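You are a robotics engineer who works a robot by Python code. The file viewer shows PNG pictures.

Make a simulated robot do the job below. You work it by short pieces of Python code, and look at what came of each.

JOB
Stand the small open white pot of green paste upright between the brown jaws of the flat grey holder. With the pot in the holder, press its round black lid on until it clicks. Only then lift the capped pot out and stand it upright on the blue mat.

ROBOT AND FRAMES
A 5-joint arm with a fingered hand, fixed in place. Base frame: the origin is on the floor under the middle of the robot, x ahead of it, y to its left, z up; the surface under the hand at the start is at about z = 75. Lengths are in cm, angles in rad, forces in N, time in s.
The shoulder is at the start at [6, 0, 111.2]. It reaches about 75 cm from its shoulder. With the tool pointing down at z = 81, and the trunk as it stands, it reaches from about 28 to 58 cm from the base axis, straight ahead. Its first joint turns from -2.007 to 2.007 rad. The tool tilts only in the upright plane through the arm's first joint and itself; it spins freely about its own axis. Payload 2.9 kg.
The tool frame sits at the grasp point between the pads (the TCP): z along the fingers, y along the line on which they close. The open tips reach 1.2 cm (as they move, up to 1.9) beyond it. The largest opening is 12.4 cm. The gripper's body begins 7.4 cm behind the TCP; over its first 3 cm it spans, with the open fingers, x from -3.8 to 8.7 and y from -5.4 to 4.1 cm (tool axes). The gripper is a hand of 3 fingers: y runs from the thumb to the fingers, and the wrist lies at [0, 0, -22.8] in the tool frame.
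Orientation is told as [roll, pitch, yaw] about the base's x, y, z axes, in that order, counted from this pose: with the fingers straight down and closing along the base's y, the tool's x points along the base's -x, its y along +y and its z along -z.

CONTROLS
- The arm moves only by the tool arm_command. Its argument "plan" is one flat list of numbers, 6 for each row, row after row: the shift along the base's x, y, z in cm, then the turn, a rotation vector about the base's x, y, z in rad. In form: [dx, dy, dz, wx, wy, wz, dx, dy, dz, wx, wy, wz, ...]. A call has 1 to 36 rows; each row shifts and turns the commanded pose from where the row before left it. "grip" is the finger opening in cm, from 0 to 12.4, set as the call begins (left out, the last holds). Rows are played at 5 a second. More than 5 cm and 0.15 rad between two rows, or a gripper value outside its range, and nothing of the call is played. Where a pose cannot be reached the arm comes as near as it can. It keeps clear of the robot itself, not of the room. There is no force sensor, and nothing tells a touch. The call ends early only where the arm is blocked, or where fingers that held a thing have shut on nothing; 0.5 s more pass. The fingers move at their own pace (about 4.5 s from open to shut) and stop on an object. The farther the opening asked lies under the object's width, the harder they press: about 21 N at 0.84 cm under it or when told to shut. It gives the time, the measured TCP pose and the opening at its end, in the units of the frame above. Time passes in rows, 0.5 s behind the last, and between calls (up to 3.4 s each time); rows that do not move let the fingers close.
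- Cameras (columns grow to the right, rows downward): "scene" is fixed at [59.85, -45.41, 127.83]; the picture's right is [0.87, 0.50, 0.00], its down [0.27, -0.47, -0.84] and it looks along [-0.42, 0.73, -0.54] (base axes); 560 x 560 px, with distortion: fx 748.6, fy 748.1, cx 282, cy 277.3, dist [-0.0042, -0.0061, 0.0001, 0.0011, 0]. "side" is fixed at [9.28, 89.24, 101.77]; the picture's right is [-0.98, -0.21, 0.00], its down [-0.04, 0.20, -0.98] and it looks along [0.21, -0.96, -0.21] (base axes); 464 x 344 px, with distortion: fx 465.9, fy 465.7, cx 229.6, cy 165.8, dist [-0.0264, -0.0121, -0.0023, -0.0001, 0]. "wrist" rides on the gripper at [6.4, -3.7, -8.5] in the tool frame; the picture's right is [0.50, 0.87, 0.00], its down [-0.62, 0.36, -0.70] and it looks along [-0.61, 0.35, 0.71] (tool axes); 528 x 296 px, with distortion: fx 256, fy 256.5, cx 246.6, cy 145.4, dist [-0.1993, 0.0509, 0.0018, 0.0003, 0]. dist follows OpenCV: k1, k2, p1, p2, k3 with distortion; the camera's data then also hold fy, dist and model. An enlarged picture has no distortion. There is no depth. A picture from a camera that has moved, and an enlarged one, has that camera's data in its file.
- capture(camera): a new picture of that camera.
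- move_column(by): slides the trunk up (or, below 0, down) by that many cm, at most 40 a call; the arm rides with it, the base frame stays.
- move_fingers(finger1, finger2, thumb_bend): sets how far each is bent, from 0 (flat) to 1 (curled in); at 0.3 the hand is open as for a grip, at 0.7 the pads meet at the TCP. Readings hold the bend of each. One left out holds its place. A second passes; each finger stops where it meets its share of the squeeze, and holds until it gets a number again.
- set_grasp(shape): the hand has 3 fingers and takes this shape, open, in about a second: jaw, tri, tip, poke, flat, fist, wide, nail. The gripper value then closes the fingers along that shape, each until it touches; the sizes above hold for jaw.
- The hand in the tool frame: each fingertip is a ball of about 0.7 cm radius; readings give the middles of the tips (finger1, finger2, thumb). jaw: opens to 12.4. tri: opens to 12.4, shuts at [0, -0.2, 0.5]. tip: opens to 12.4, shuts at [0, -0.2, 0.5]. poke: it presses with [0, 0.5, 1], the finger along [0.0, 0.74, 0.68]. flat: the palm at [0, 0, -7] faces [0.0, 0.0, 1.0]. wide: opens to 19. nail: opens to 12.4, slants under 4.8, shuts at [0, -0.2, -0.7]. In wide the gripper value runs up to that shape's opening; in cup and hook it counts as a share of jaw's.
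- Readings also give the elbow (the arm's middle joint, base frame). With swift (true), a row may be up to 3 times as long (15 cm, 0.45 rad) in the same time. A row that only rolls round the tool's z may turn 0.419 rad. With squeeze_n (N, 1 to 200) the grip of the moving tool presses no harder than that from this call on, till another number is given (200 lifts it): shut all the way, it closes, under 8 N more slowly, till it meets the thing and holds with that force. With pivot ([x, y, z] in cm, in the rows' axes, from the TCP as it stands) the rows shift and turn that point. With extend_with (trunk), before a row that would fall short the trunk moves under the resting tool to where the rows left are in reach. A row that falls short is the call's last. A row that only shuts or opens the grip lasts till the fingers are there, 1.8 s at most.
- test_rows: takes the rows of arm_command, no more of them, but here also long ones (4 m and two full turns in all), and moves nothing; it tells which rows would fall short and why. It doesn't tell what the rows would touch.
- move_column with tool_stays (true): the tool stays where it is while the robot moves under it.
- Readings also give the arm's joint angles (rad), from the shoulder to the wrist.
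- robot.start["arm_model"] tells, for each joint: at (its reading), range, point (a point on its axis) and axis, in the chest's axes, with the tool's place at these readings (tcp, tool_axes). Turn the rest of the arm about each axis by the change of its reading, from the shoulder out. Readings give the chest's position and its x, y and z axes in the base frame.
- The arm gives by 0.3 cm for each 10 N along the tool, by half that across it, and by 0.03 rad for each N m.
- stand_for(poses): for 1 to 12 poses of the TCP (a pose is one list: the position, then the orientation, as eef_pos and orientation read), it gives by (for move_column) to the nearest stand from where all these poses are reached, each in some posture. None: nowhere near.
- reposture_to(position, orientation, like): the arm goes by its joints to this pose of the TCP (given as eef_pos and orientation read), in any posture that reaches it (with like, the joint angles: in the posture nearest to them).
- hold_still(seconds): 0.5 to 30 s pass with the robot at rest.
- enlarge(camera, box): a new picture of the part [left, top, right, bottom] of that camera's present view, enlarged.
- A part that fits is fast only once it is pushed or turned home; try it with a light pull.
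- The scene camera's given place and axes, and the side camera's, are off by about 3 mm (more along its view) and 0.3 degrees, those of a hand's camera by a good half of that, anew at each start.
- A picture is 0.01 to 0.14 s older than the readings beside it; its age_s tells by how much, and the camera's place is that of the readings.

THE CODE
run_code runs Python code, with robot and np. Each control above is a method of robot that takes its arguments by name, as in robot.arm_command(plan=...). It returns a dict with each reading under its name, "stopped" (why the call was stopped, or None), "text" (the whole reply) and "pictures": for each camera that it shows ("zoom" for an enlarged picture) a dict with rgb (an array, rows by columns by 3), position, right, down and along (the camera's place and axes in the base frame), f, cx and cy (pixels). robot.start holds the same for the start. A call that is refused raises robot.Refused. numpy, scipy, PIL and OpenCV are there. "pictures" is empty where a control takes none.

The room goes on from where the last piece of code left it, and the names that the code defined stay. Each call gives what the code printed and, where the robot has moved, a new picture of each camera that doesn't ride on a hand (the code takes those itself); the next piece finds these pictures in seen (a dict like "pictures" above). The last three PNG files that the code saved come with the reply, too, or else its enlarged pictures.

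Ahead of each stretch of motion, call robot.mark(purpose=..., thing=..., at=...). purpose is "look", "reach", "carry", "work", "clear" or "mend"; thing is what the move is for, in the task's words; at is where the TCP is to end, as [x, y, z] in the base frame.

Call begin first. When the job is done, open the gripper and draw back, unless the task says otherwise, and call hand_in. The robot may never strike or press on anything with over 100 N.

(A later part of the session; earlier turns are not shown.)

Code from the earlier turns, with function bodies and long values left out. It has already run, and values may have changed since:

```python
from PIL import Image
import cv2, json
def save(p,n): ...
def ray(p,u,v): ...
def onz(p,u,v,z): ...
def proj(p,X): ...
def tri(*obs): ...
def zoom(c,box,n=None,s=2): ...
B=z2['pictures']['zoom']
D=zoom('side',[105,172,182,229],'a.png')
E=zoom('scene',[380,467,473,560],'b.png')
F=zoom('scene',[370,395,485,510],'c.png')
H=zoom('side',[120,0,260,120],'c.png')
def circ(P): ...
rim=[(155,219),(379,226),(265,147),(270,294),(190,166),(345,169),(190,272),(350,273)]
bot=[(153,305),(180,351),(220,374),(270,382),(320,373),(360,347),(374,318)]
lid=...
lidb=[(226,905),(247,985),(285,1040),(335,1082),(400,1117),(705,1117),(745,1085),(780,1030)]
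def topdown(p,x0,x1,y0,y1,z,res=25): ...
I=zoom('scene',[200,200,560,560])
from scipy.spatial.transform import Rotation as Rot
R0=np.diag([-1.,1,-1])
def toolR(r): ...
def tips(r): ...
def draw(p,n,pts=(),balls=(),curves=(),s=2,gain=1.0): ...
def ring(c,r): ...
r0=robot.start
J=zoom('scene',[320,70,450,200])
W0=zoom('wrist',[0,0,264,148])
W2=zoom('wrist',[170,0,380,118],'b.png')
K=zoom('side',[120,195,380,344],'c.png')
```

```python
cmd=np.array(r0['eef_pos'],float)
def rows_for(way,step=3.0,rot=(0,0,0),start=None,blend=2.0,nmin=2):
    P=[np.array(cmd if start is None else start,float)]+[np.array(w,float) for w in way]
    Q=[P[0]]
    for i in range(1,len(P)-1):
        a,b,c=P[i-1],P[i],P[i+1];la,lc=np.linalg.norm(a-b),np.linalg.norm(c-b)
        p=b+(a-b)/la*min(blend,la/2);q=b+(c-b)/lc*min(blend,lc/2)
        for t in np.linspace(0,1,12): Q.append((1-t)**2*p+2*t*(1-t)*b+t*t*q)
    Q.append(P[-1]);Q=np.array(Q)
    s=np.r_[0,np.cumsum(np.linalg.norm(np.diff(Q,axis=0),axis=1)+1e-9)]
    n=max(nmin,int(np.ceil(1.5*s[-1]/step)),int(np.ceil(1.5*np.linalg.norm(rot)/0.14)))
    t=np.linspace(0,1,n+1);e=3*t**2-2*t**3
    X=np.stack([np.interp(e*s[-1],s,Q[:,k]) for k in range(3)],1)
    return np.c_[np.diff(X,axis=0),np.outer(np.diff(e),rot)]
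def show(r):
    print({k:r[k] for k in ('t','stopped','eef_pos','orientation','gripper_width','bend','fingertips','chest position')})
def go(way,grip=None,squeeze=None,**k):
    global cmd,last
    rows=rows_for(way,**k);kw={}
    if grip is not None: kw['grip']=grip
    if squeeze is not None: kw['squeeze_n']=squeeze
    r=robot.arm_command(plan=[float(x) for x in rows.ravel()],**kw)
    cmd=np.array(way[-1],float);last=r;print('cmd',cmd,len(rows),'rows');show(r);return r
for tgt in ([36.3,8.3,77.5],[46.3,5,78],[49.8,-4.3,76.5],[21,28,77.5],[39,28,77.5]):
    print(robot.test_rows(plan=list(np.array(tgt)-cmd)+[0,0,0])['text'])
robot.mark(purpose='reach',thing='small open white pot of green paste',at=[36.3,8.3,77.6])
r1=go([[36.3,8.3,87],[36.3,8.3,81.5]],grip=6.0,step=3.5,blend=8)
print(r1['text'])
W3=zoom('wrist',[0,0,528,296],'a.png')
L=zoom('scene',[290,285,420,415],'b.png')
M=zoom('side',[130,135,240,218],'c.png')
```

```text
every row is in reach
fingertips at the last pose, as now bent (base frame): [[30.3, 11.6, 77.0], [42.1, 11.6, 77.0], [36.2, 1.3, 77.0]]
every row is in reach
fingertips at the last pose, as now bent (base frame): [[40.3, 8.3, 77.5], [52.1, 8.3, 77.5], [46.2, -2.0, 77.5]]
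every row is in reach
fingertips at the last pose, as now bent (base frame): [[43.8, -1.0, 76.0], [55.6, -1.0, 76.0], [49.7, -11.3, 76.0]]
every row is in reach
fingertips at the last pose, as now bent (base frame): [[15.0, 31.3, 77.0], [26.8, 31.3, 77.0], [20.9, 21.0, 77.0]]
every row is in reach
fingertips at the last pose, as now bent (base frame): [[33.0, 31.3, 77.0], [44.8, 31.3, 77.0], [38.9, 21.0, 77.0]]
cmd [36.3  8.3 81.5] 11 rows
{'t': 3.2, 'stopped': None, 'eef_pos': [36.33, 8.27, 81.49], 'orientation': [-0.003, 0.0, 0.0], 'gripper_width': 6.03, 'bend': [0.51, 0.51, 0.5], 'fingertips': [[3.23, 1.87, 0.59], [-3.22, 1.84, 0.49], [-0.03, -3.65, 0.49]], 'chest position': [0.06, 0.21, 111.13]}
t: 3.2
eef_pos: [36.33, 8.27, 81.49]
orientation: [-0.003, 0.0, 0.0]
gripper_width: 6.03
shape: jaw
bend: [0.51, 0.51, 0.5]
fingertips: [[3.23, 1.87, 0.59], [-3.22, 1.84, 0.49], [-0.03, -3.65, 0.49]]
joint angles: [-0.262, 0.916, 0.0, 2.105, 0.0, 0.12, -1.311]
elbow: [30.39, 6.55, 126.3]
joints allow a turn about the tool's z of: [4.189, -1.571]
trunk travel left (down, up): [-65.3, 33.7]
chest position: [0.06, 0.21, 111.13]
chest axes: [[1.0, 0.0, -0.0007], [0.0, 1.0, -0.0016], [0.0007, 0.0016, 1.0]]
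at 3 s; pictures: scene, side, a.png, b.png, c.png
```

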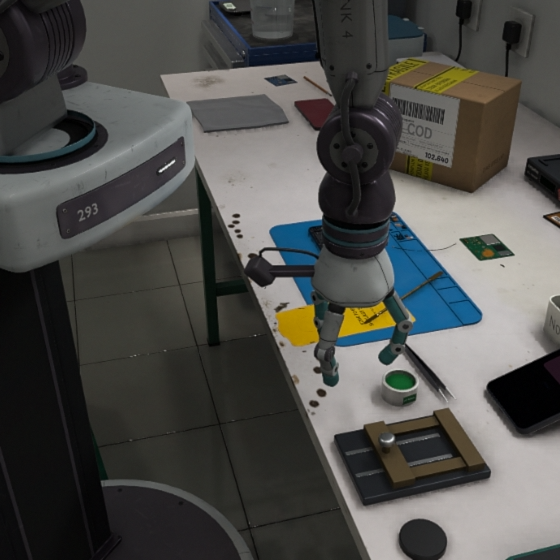

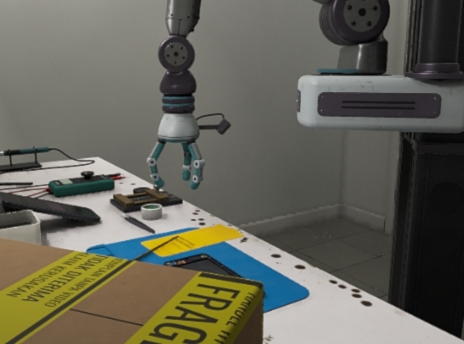

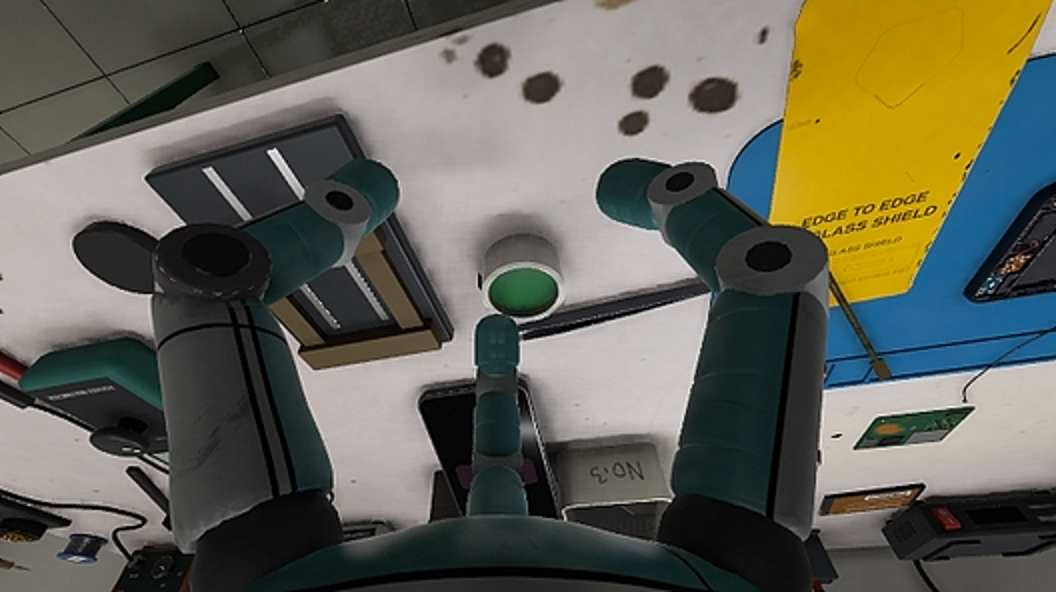

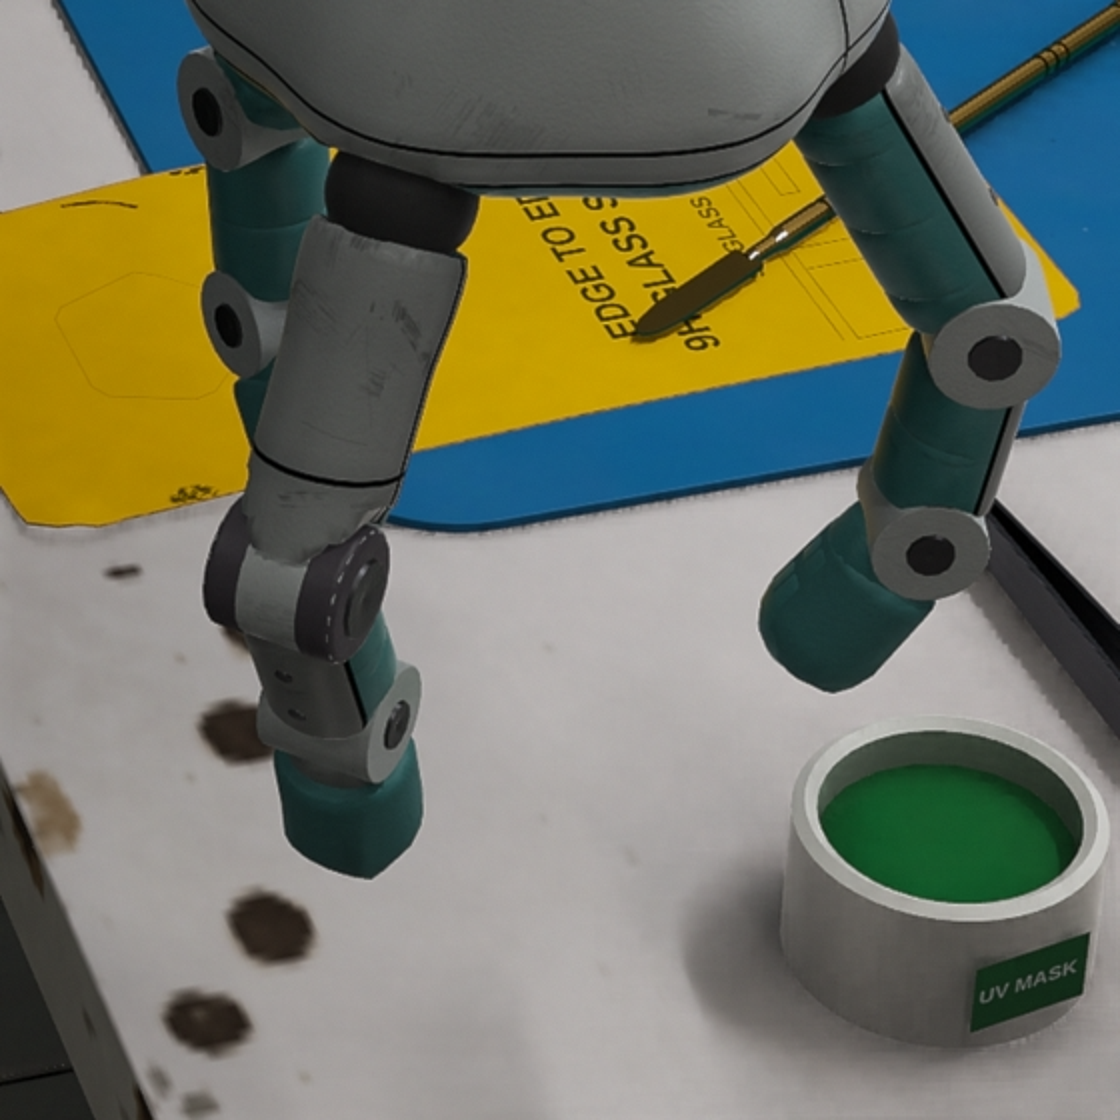

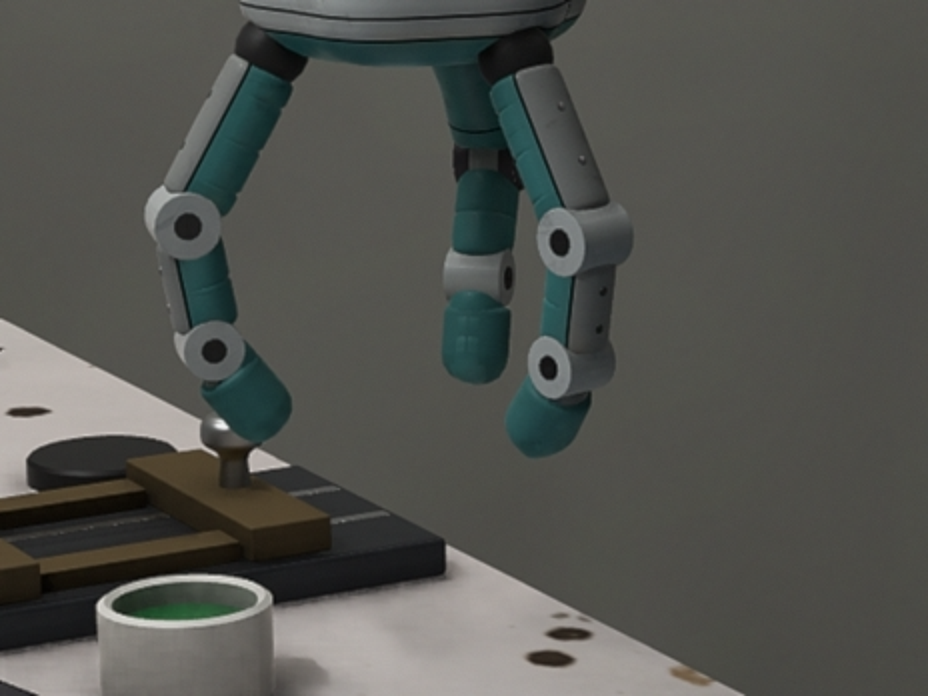

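```python
W4=zoom('wrist',[190,10,400,170],'a.png')
N=zoom('scene',[354,340,447,433],'b.png')
O=zoom('side',[125,178,205,238],'c.png')
```

```text
at 3 s; pictures: a.png, b.png, c.png
```

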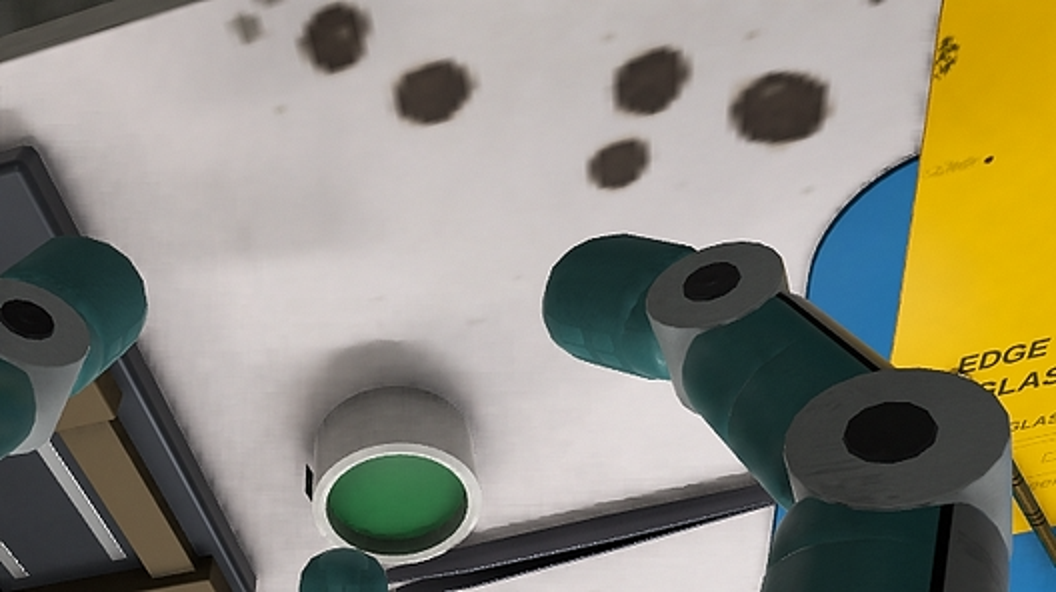

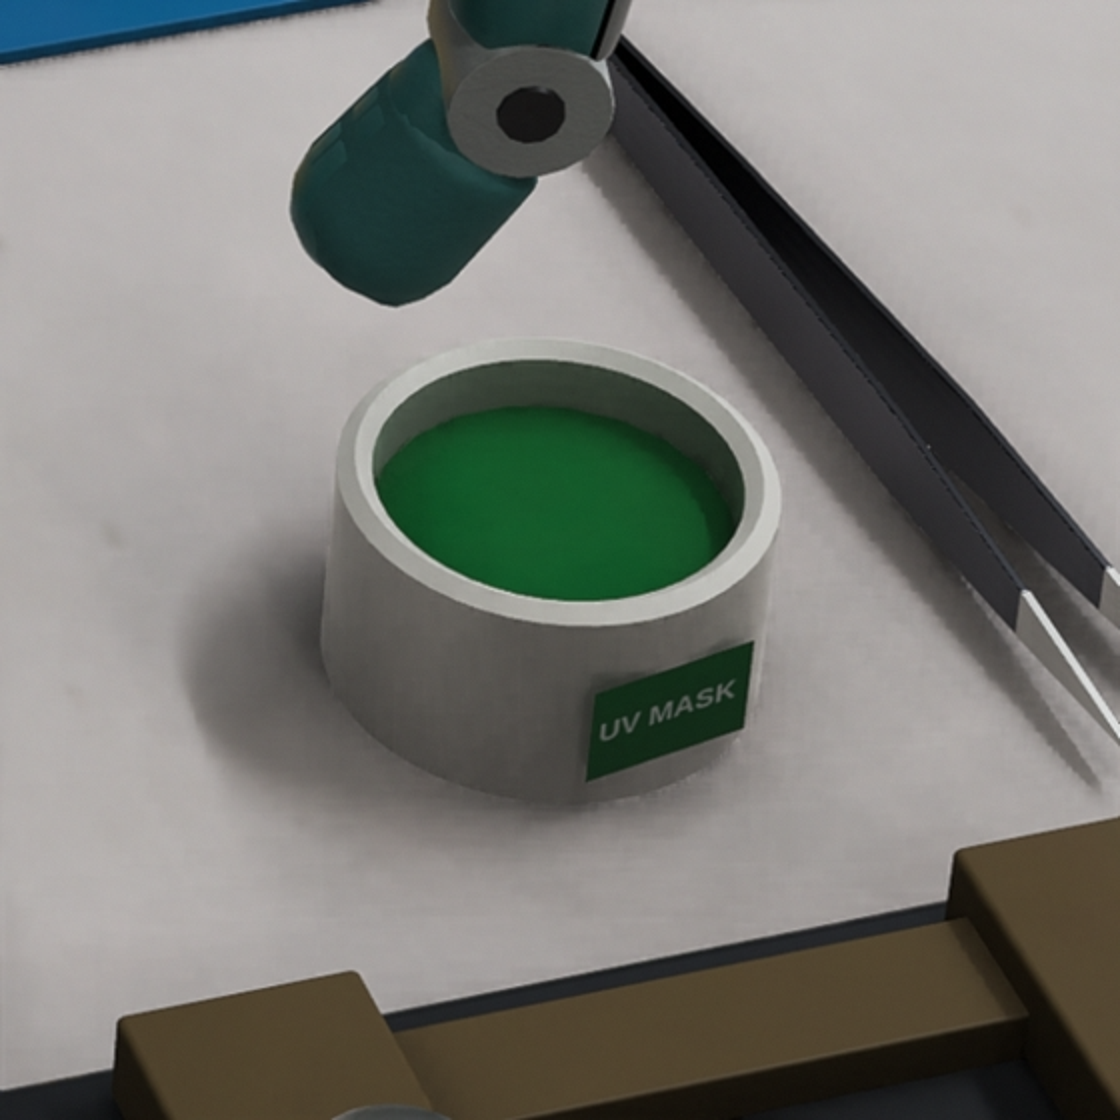

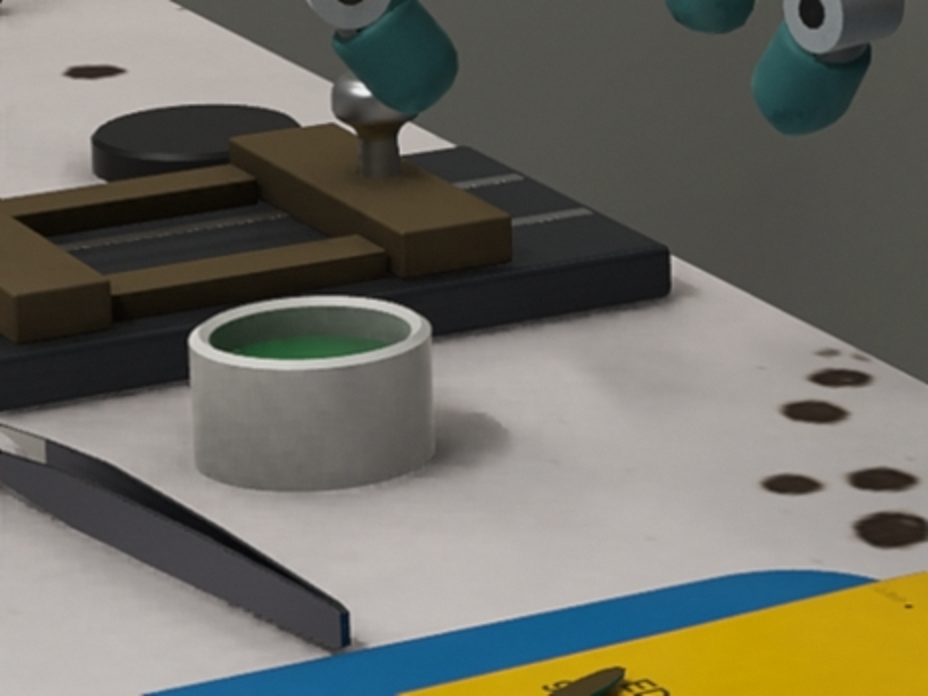

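```python
from scipy.optimize import least_squares
states={0:r0,1:r1}
pics={}
def reg(name,p,cam,st): pics[name]=(p,cam,st)
for n,cam,st in [('A','scene',0),('B','scene',0),('E','scene',0),('F','scene',0),('G','scene',0),('J','scene',0),('I','scene',0),('L','scene',1),('N','scene',1),
 ('C','side',0),('D','side',0),('H','side',0),('K','side',0),('M','side',1),('O','side',1),('W0','wrist',0),('W1','wrist',0),('W2','wrist',0),('W3','wrist',1),('W4','wrist',1)]: reg(n,globals()[n],cam,st)
SP={'s1':[('B',252.5,76.5),('G',297,906),('O',892,529),('W4',779,107)],
's2':[('B',216.5,240.5),('O',881,479),('W4',651,80)],
's3':[('B',374.5,254.5),('O',791,484),('W4',618,163)],
's4':[('L',270,927),('O',814,411),('W4',433,92)],
's5':[('L',207,1020),('O',840,377),('W4',335,37)],
's6':[('G',21,506),('K',554,367)],
's7':[('G',381,85),('J',157,1012),('W1',965,102)],
'dot':[('G',321,796),('O',909,606),('W4',989,160)],
'c1':[('G',648,374),('W2',900,314),('W1',331,284)],
'c2':[('G',951,358),('W2',843,557)],
'mot':[('G',408,521),('W2',665,21),('W1',154,65),('K',298,368)],
't1':[('F',756,66),('D',241,520),('W0',569,320)],
't2':[('F',835,43),('D',181,532),('W0',585,342)],
'hfo+':[('F',766,123),('D',257,385),('W3',441,347)],
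'hfi+':[('F',617,153),('D',354,368),('W3',429,330)],
'hfi-':[('F',958,688),('D',190,264),('W3',299,352)],
'hfo-':[('F',1120,650),('D',97,277),('W3',314,369)],
'hmi+':[('F',133,250),('D',662,320),('W0',351,132)],
'hmi-':[('F',438,803),('D',480,219),('W0',162,196)],
'hmo-':[('F',230,850),('D',585,206),('W0',104,133)]}
# hand discs: (picture, finger angle in base at yaw 0, joint, side angle, u, v)
HD=[('J',150,'m',240,91,167),('J',150,'d',240,48,348),('J',270,'d',0,206,697),('J',30,'m',300,876,306),('J',30,'d',300,932,518),
('H',30,'m',120,213,425),('H',30,'d',120,177,539),('H',150,'m',60,572,425),('H',150,'d',60,604,543),('H',270,'d',180,534,520),
('W0',270,'d',180,432,290),('W1',150,'d',240,511,291),('W1',150,'m',240,548,506),
('L',150,'m',240,206,110),('L',150,'d',240,228,325),('L',270,'d',0,397,723),('L',30,'m',300,995,357),('L',30,'d',300,930,554),
('M',30,'m',120,188,226),('M',30,'d',120,214,350),('M',150,'m',60,560,242),('M',150,'d',60,548,368),('M',270,'d',180,508,277),
('W4',270,'d',180,28,319),('W4',150,'d',240,711,281),('W4',150,'m',240,890,432)]
nat=lambda u:(u+.5)/2-.5
def corr(p,cam,st,V):
    q=dict(p);d=V[cam]
    if cam=='wrist':
        r=states[st] if not isinstance(st,dict) else st
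        Rt=toolR(r);e=V.get(('pose',st),np.zeros(6)) if not isinstance(st,dict) else np.zeros(6)
        Re=Rot.from_rotvec(e[3:]).as_matrix();Rm=Re@Rot.from_rotvec(Rt@d[3:]).as_matrix()
        t=np.array(r['eef_pos']);q['position']=t+e[:3]+Re@(p['position']+Rt@d[:3]-t)
    else:
        Rm=Rot.from_rotvec(d[3:]).as_matrix();q['position']=p['position']+d[:3]
    for k in ('right','down','along'): q[k]=Rm@p[k]
    return q
def uv(a): a=np.radians(a);return np.array([np.cos(a),np.sin(a),0])
def BA():
    V0={'scene':np.zeros(6),'side':np.zeros(6),'wrist':np.zeros(6),'w':np.array([.9,.8]),'tz':np.array([75.])}
    for s in states: V0[('pose',s)]=np.zeros(6)
    for k,o in SP.items(): V0[k]=tri(*[(pics[n][0],nat(u),nat(v)) for n,u,v in o])[0]
    for n,fa,j,sa,u,v in HD:
        V0[('j',pics[n][2],j)]=np.array([6.,4.]) if j=='m' else np.array([6.,1.]);V0[('jf',pics[n][2],j,fa)]=np.zeros(2)
    keys=list(V0);ix=np.cumsum([0]+[len(V0[k]) for k in keys])
    un=lambda x:{k:x[ix[i]:ix[i+1]] for i,k in enumerate(keys)}
    def res(x,lab=None):
        V=un(x);Q={n:corr(*pics[n],V) for n in pics};out=[]
        def ob(n,X,u,v,k,sm):
            q=Q[n];dist=(X-q['position'])@q['along'];e=proj(q,X)[0]-[nat(u),nat(v)]
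            sg=np.hypot(0.6,sm*q['f']/dist);out.append(e/sg)
            if lab is not None: lab.append((k,n,e/sg))
        for k,o in SP.items():
            for n,u,v in o: ob(n,V[k],u,v,k,0.04 if k[0] in 'ht' else 0.02)
            if k[0]=='s': out.append((V[k][2]-V['tz'])/0.01)
        for n,fa,j,sa,u,v in HD:
            st=pics[n][2];r=states[st];e=V[('pose',st)];rho,h=V[('j',st,j)]+V[('jf',st,j,fa)]
            loc=rho*uv(fa)+V['w'][0 if j=='m' else 1]*uv(sa)+[0,0,h]
            X=np.array(r['eef_pos'])+e[:3]+Rot.from_rotvec(e[3:]).as_matrix()@toolR(r)@R0@loc
            ob(n,X,u,v,(fa,j),0.012)
        for k in keys:
            if k in('scene','side'): out.append(V[k]/np.array([.35]*3+[.0055]*3))
            elif k=='wrist': out.append(V[k]/np.array([.2]*3+[.0035]*3))
            elif k[0]=='pose': out.append(V[k]/np.array([.04]*3+[.002]*3))
            elif k[0]=='jf': out.append(V[k]/.025)
        return np.concatenate(out)
    s=least_squares(res,np.concatenate([V0[k] for k in keys]),loss='soft_l1',f_scale=1.5,x_scale='jac',max_nfev=40)
    lab=[];r=res(s.x,lab);print('rms',np.sqrt(np.mean(r**2)));print([l for l in lab if np.abs(l[2]).max()>2])
    return un(s.x)
V=BA()
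for k in V:
    if k[0]!='jf': print(k,V[k])
cp=lambda n:corr(*pics[n],V)
print('pot top',tri((cp('N'),nat(558),nat(483)),(cp('O'),nat(310),nat(333)),(cp('W4'),nat(397),nat(505))))
```

```text
rms 1.501165344866781
[]
scene [-0.129 -0.22  -0.078  0.001  0.005 -0.002]
side [-0.039  0.094 -0.118 -0.    -0.001 -0.002]
wrist [-0.063  0.063 -0.064  0.    -0.001 -0.001]
w [0.765 0.703]
tz [74.745]
('pose', 0) [-0.006 -0.008 -0.009 -0.001 -0.    -0.   ]
('pose', 1) [ 0.008  0.009  0.012  0.001 -0.     0.001]
s1 [30.663 13.753 74.744]
s2 [31.47  11.476 74.744]
s3 [32.808 11.997 74.743]
s4 [33.496  8.345 74.745]
s5 [33.603  6.462 74.746]
s6 [16.257 25.43  74.746]
s7 [13.339 53.551 74.745]
dot [29.344 17.606 74.953]
c1 [28.464 39.955 74.981]
c2 [35.625 45.273 74.832]
mot [26.154 29.054 75.362]
t1 [45.647 13.05  75.152]
t2 [46.278 13.8   75.163]
hfo+ [46.399 10.686 76.573]
hfi+ [45.262  9.513 76.603]
hfi- [50.533  4.239 76.582]
hfo- [51.702  5.372 76.613]
hmi+ [41.461  5.921 76.518]
hmi- [46.833  0.497 76.614]
hmo- [45.407 -0.925 76.576]
('j', 0, 'm') [5.604 3.751]
('j', 0, 'd') [6.556 1.049]
('j', 1, 'm') [5.254 3.533]
('j', 1, 'd') [4.737 0.743]
pot top (array([40.689, 12.123, 76.715]), [np.float64(0.026402275471853195), np.float64(0.024604305273864473), np.float64(0.02617724008781372)])
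at 3 s; pictures: none, as the robot has not moved
```

```python
for k in V:
    if k[0]=='jf': print(k,V[k])
pot=np.array([40.69,12.12,76.72]);tz=74.75
cv=[ring(pot,1.9),ring([pot[0],pot[1],tz],1.9)]
draw(cp('L'),'a.png',balls=tips(r1),curves=cv)
draw(cp('M'),'b.png',balls=tips(r1),curves=cv)
draw(cp('W4'),'c.png',balls=tips(r1),curves=cv)
```

```text
('jf', 0, 'm', 150) [ 0.009 -0.002]
('jf', 0, 'd', 150) [0.003 0.009]
('jf', 0, 'd', 270) [ 0.001 -0.016]
('jf', 0, 'm', 30) [-0.009  0.002]
('jf', 0, 'd', 30) [-0.004  0.007]
('jf', 1, 'm', 150) [-0.002  0.004]
('jf', 1, 'd', 150) [ 0.017 -0.028]
('jf', 1, 'd', 270) [-0.462  0.286]
('jf', 1, 'm', 30) [ 0.002 -0.004]
('jf', 1, 'd', 30) [ 0.027 -0.016]
at 3 s; pictures: a.png, b.png, c.png
```

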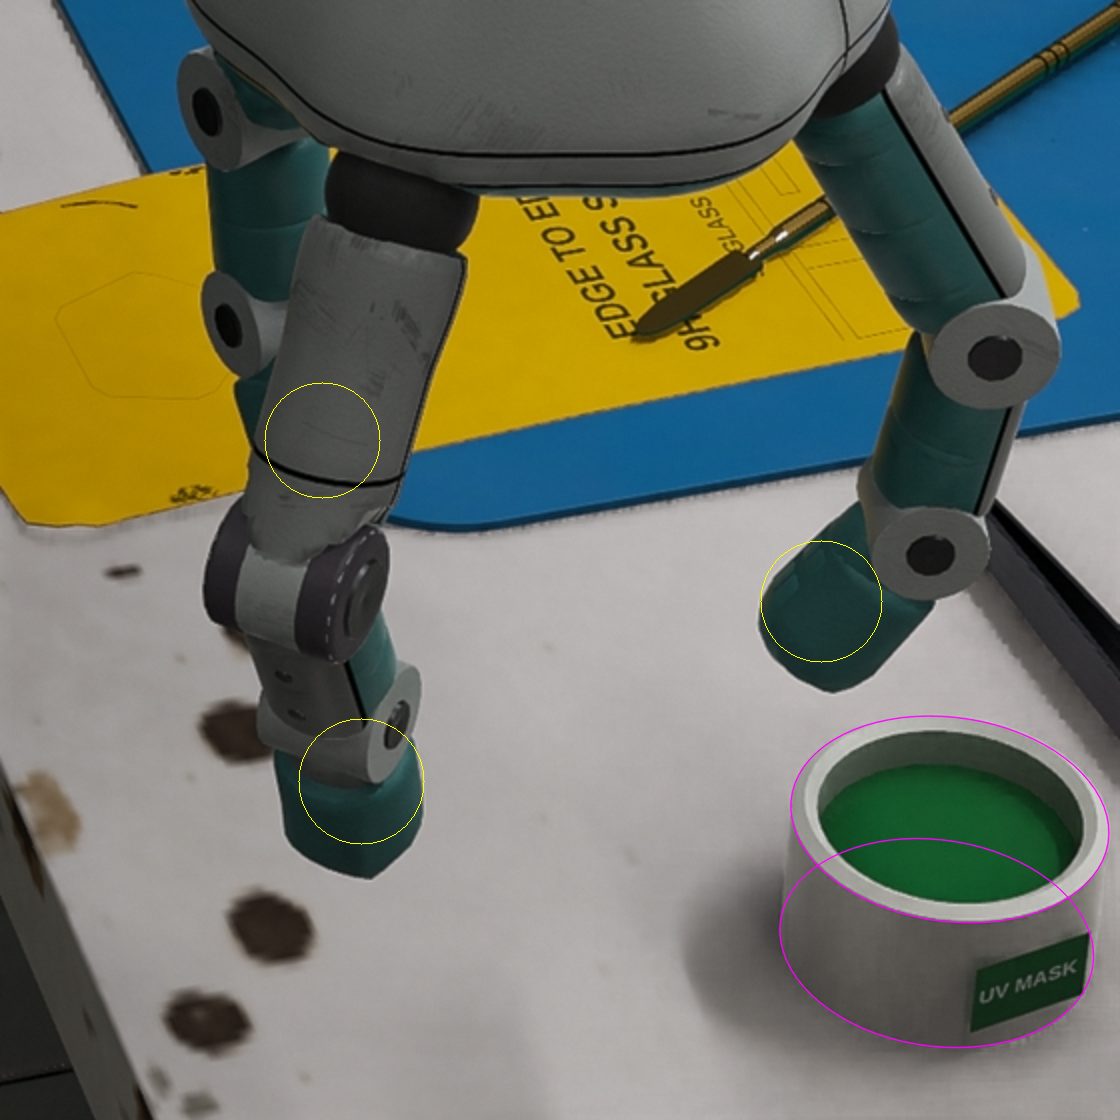

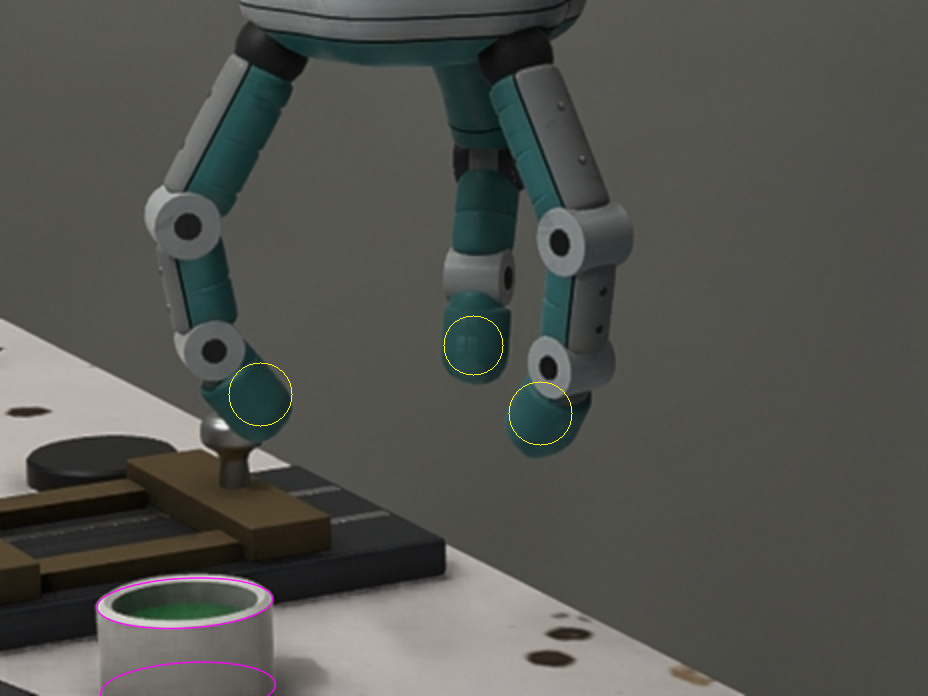

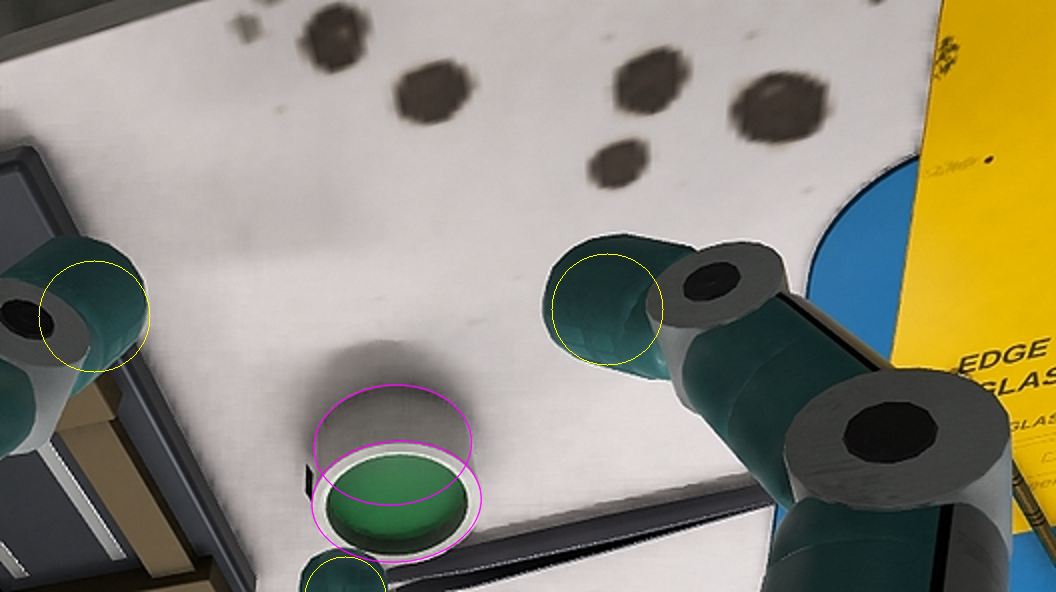

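```python
def shot(cam,c,half,n=None,**k):
    # enlarged picture around a base point, with the calibrated camera
    if cam=='wrist':
        p=zoom(cam,c); q=corr(p,cam,last,V)
    else:
        u=proj(corr(robot.start['pictures'][cam],cam,0,V),c)[0];hy=half if cam=='scene' else half*.75
        Wd,Ht=(560,560) if cam=='scene' else (464,344)
        x0=int(np.clip(u[0]-half,0,Wd-2*half));y0=int(np.clip(u[1]-hy,0,Ht-2*hy))
        p=zoom(cam,[x0,y0,x0+int(2*half),y0+int(2*hy)]);q=corr(p,cam,0,V)
    q['raw']=p
    if n: draw(q,n,**k)
    return q
robot.mark(purpose='reach',thing='small open white pot of green paste',at=[40.69,12.12,77.05])
r2=go([[40.69,12.14,80.7],[40.69,12.14,77.05]],grip=5.2,step=2.0,blend=2.0,rot=(0,0,-0.17))
sa=shot('scene',pot,50,'a.png',balls=tips(r2),curves=cv);sb=shot('side',pot,40,'b.png',balls=tips(r2),curves=cv);sc=shot('wrist',[130,70,370,205],0,'c.png',balls=tips(r2),curves=cv)
```

```text
cmd [40.69 12.14 77.05] 7 rows
{'t': 4.9, 'stopped': None, 'eef_pos': [40.7, 12.04, 77.02], 'orientation': [-0.001, -0.001, -0.17], 'gripper_width': 5.25, 'bend': [0.54, 0.54, 0.53], 'fingertips': [[2.73, 1.66, 0.52], [-2.8, 1.6, 0.45], [-0.06, -3.19, 0.49]], 'chest position': [0.09, 0.23, 111.13]}
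at 5 s; pictures: scene, side, a.png, b.png, c.png
```

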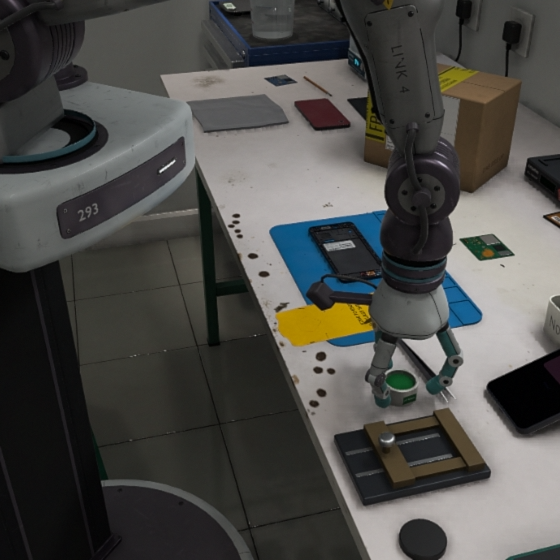

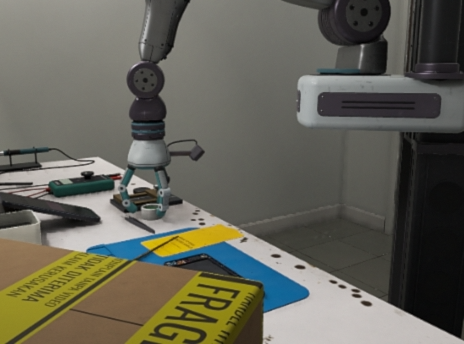

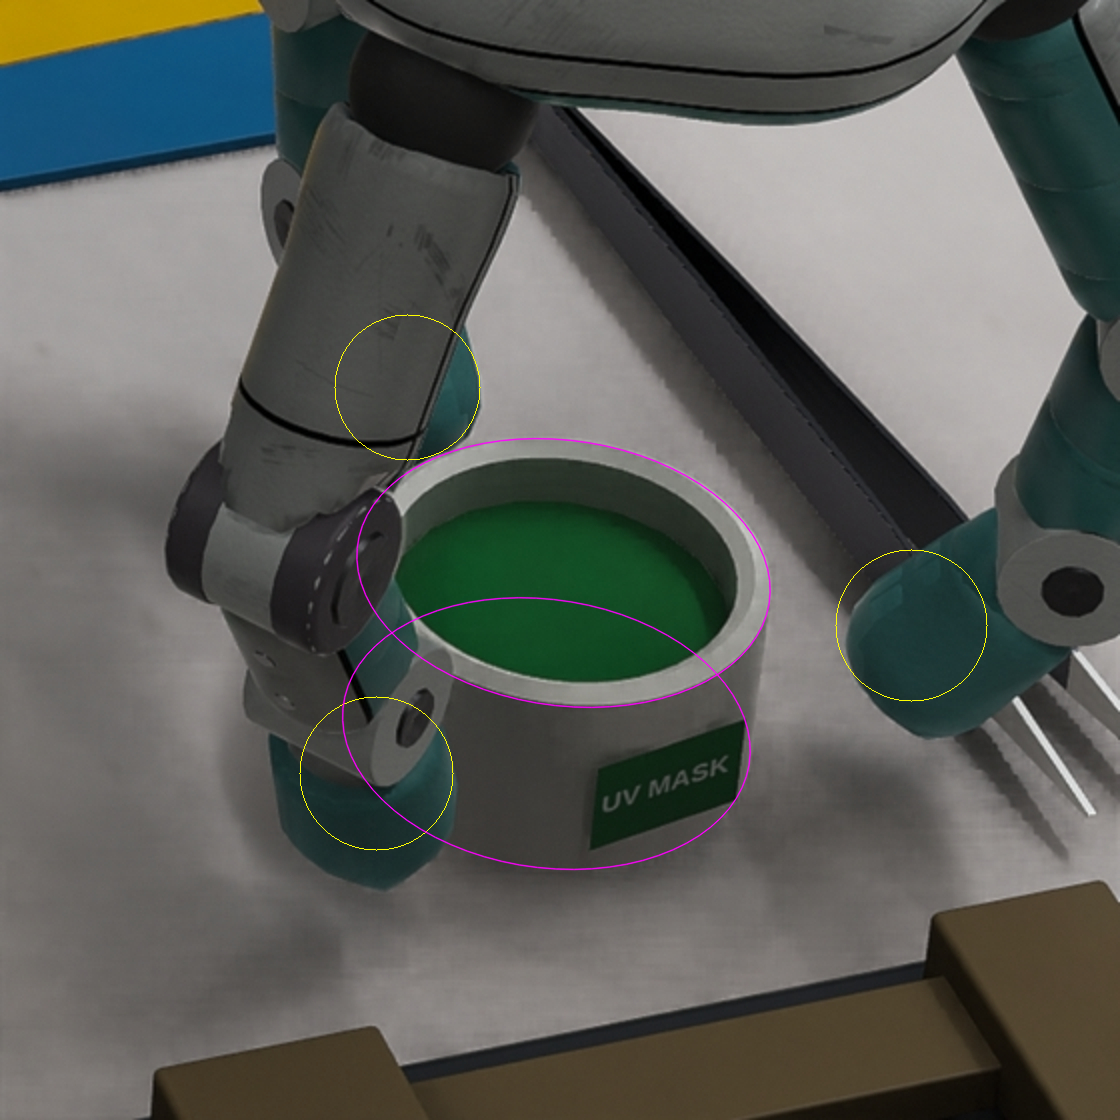

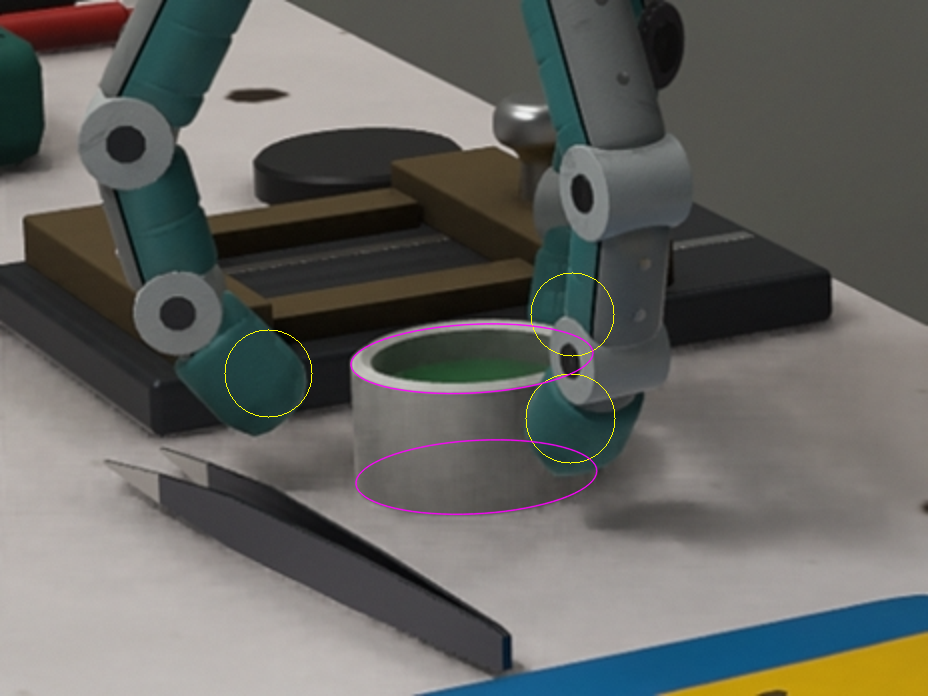

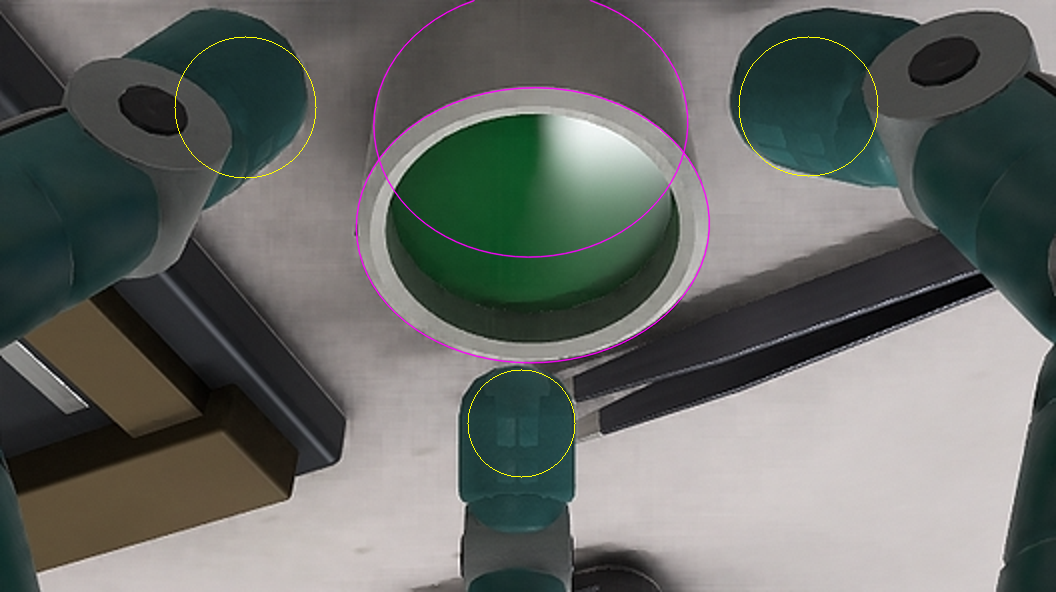

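```python
def grip(g,sq=None,n=1):
    global last
    kw={} if sq is None else {'squeeze_n':sq}
    last=robot.arm_command(plan=[0.]*6*n,grip=g,**kw);show(last);return last
def three(c,curves=(),pts=(),box=[130,50,370,185],gain=1.0,balls=True):
    b=tips(last) if balls else ()
    return (shot('scene',c,50,'a.png',balls=b,curves=curves,pts=pts,gain=gain),shot('side',c,40,'b.png',balls=b,curves=curves,pts=pts,gain=gain),shot('wrist',box,0,'c.png',balls=b,curves=curves,pts=pts,gain=gain))
r3=grip(0.0,10)
sa,sb,sc=three(pot,cv)
```

```text
{'t': 6.4, 'stopped': None, 'eef_pos': [40.7, 12.04, 77.04], 'orientation': [-0.002, 0.001, -0.172], 'gripper_width': 3.38, 'bend': [0.59, 0.6, 0.59], 'fingertips': [[1.98, 1.25, 0.37], [-2.06, 1.16, 0.54], [0.04, -2.28, 0.59]], 'chest position': [0.08, 0.23, 111.13]}
at 6 s; pictures: scene, side, a.png, b.png, c.png
```

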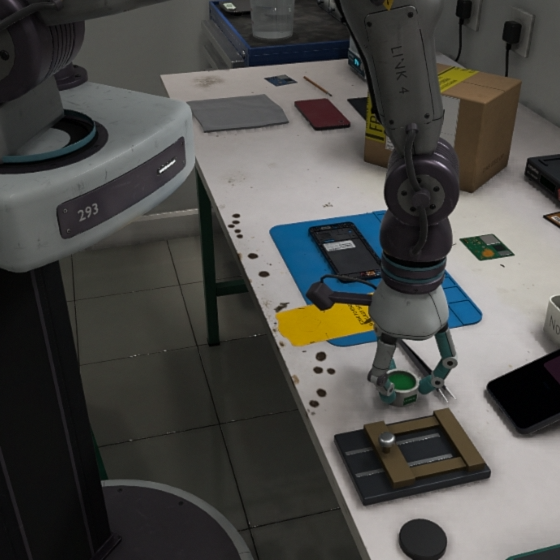

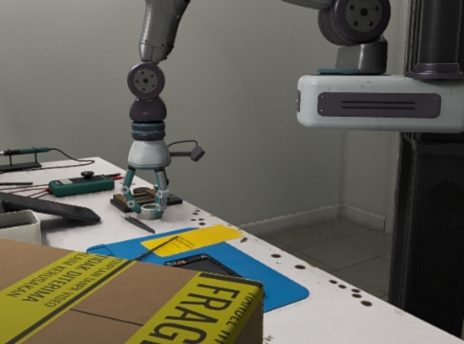

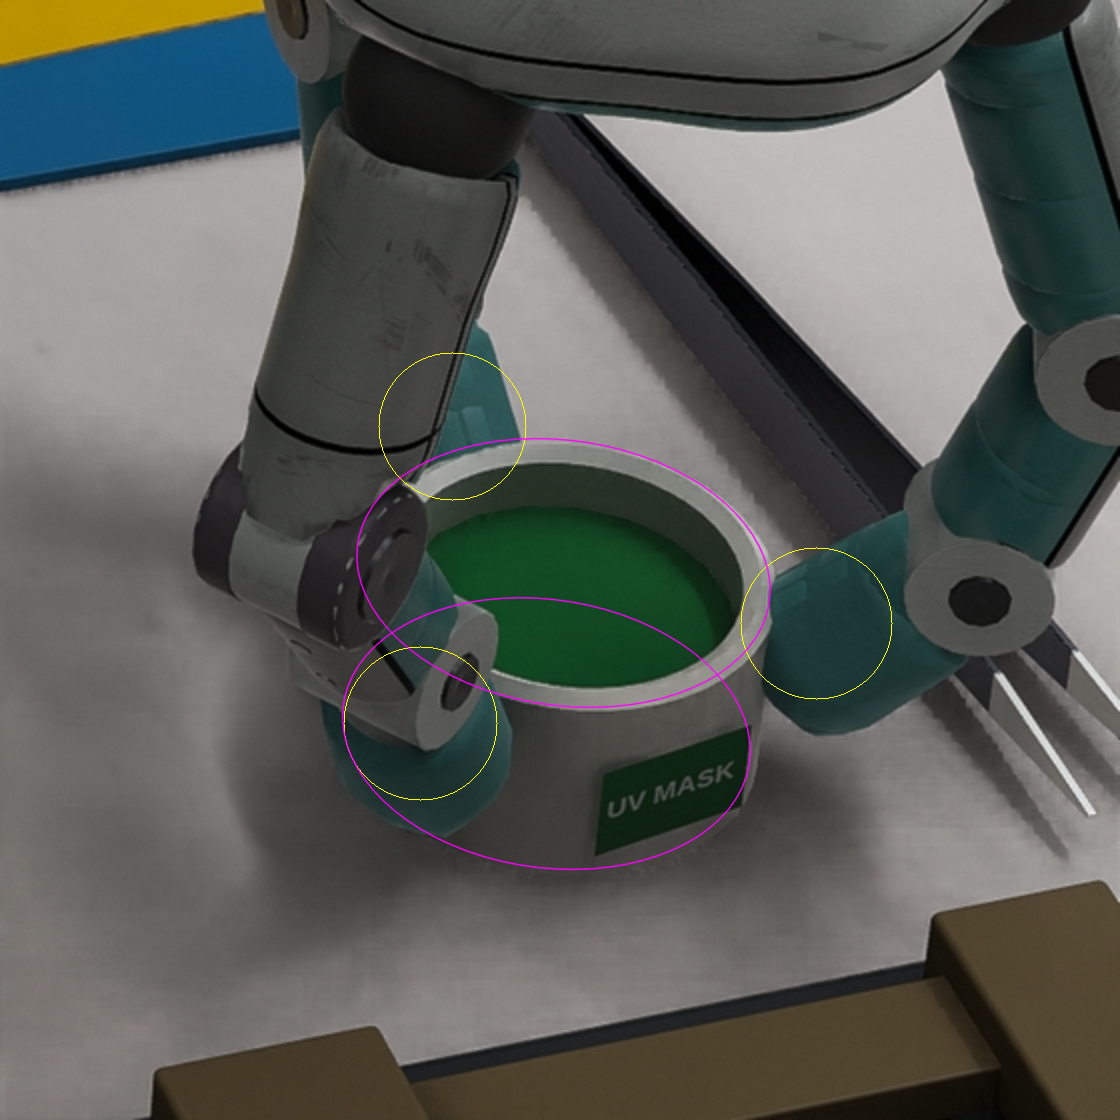

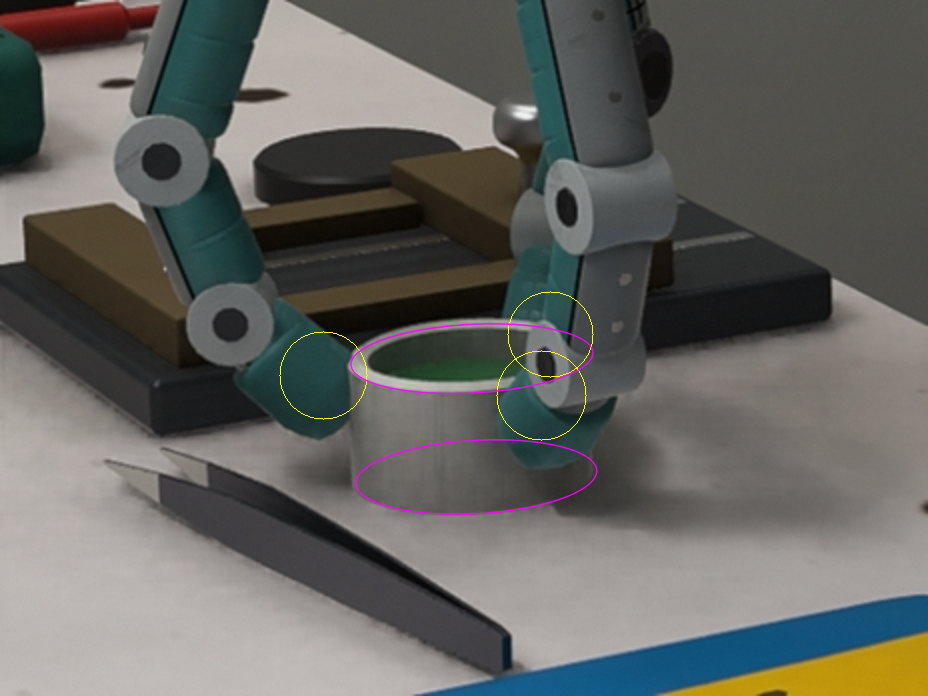

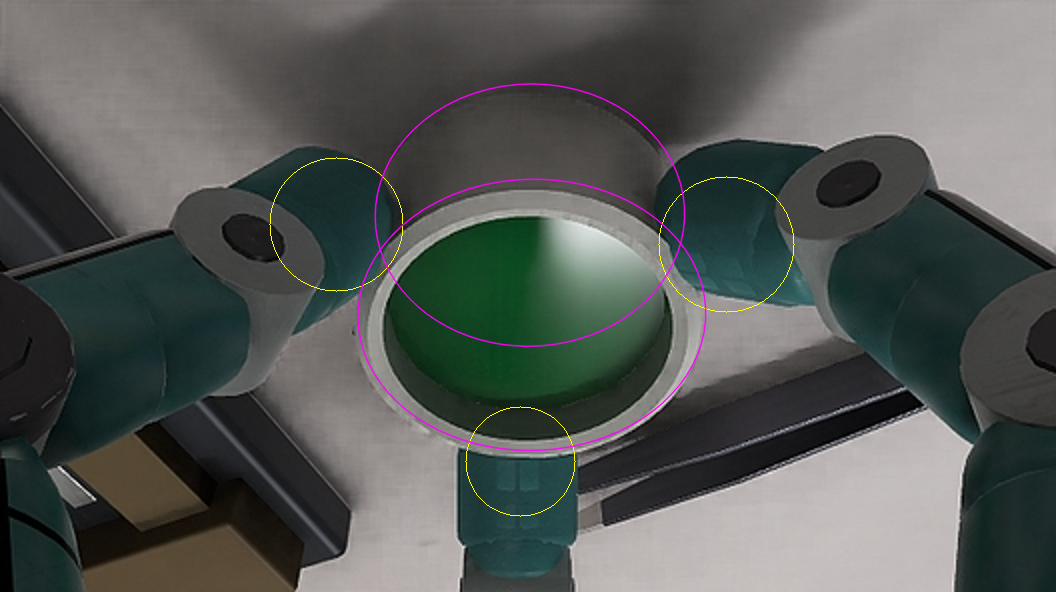

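```python
Fc=cp('F')
cor=[onz(Fc,nat(u),nat(v),76.57) for u,v in [(617,153),(958,688),(438,803),(133,250)]]
rl=[onz(Fc,nat(u),nat(v),76.27) for u,v in [(676,285),(880,602),(388,706),(235,378)]]
print(np.array(cor),np.mean(cor,0),np.array(rl))
print('floor',tri((Fc,nat(669),nat(383)),(cp('W3'),nat(384),nat(317))),tri((Fc,nat(794),nat(584)),(cp('W3'),nat(337),nat(327))))
pk=np.mean(cor,0)[:2]
robot.mark(purpose='carry',thing='small open white pot of green paste',at=[pk[0]-.12,pk[1]-.05,78.05])
r4=go([[40.69,12.14,81.6],[pk[0]-.12,pk[1]-.05,81.6],[pk[0]-.12,pk[1]-.05,79.2]],step=2.2,blend=1.6)
pp=np.array(r4['eef_pos'])+[.07,.04,-.32]
sa,sb,sc=three(pp,[ring(pp,1.9),ring(pp-[0,0,1.97],1.9),np.array(cor)])
```

```text
[[45.251  9.552 76.57 ]
 [50.529  4.236 76.57 ]
 [46.822  0.53  76.57 ]
 [41.527  5.835 76.57 ]] [46.032  5.038 76.57 ] [[46.344  8.346 76.27 ]
 [49.489  5.22  76.27 ]
 [45.906  1.687 76.27 ]
 [43.007  4.969 76.27 ]]
floor (array([46.606,  7.462, 75.753]), [np.float64(0.05594402035873017), np.float64(0.05594402035873702)]) (array([48.586,  5.54 , 75.745]), [np.float64(0.013150974162216144), np.float64(0.013150974162221586)])
cmd [45.912  4.988 79.2  ] 11 rows
{'t': 9.1, 'stopped': None, 'eef_pos': [45.95, 4.99, 79.07], 'orientation': [-0.002, 0.001, -0.172], 'gripper_width': 3.43, 'bend': [0.59, 0.6, 0.59], 'fingertips': [[1.98, 1.25, 0.37], [-2.06, 1.16, 0.54], [-0.02, -2.22, 0.4]], 'chest position': [0.1, 0.18, 111.13]}
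at 9 s; pictures: scene, side, a.png, b.png, c.png
```

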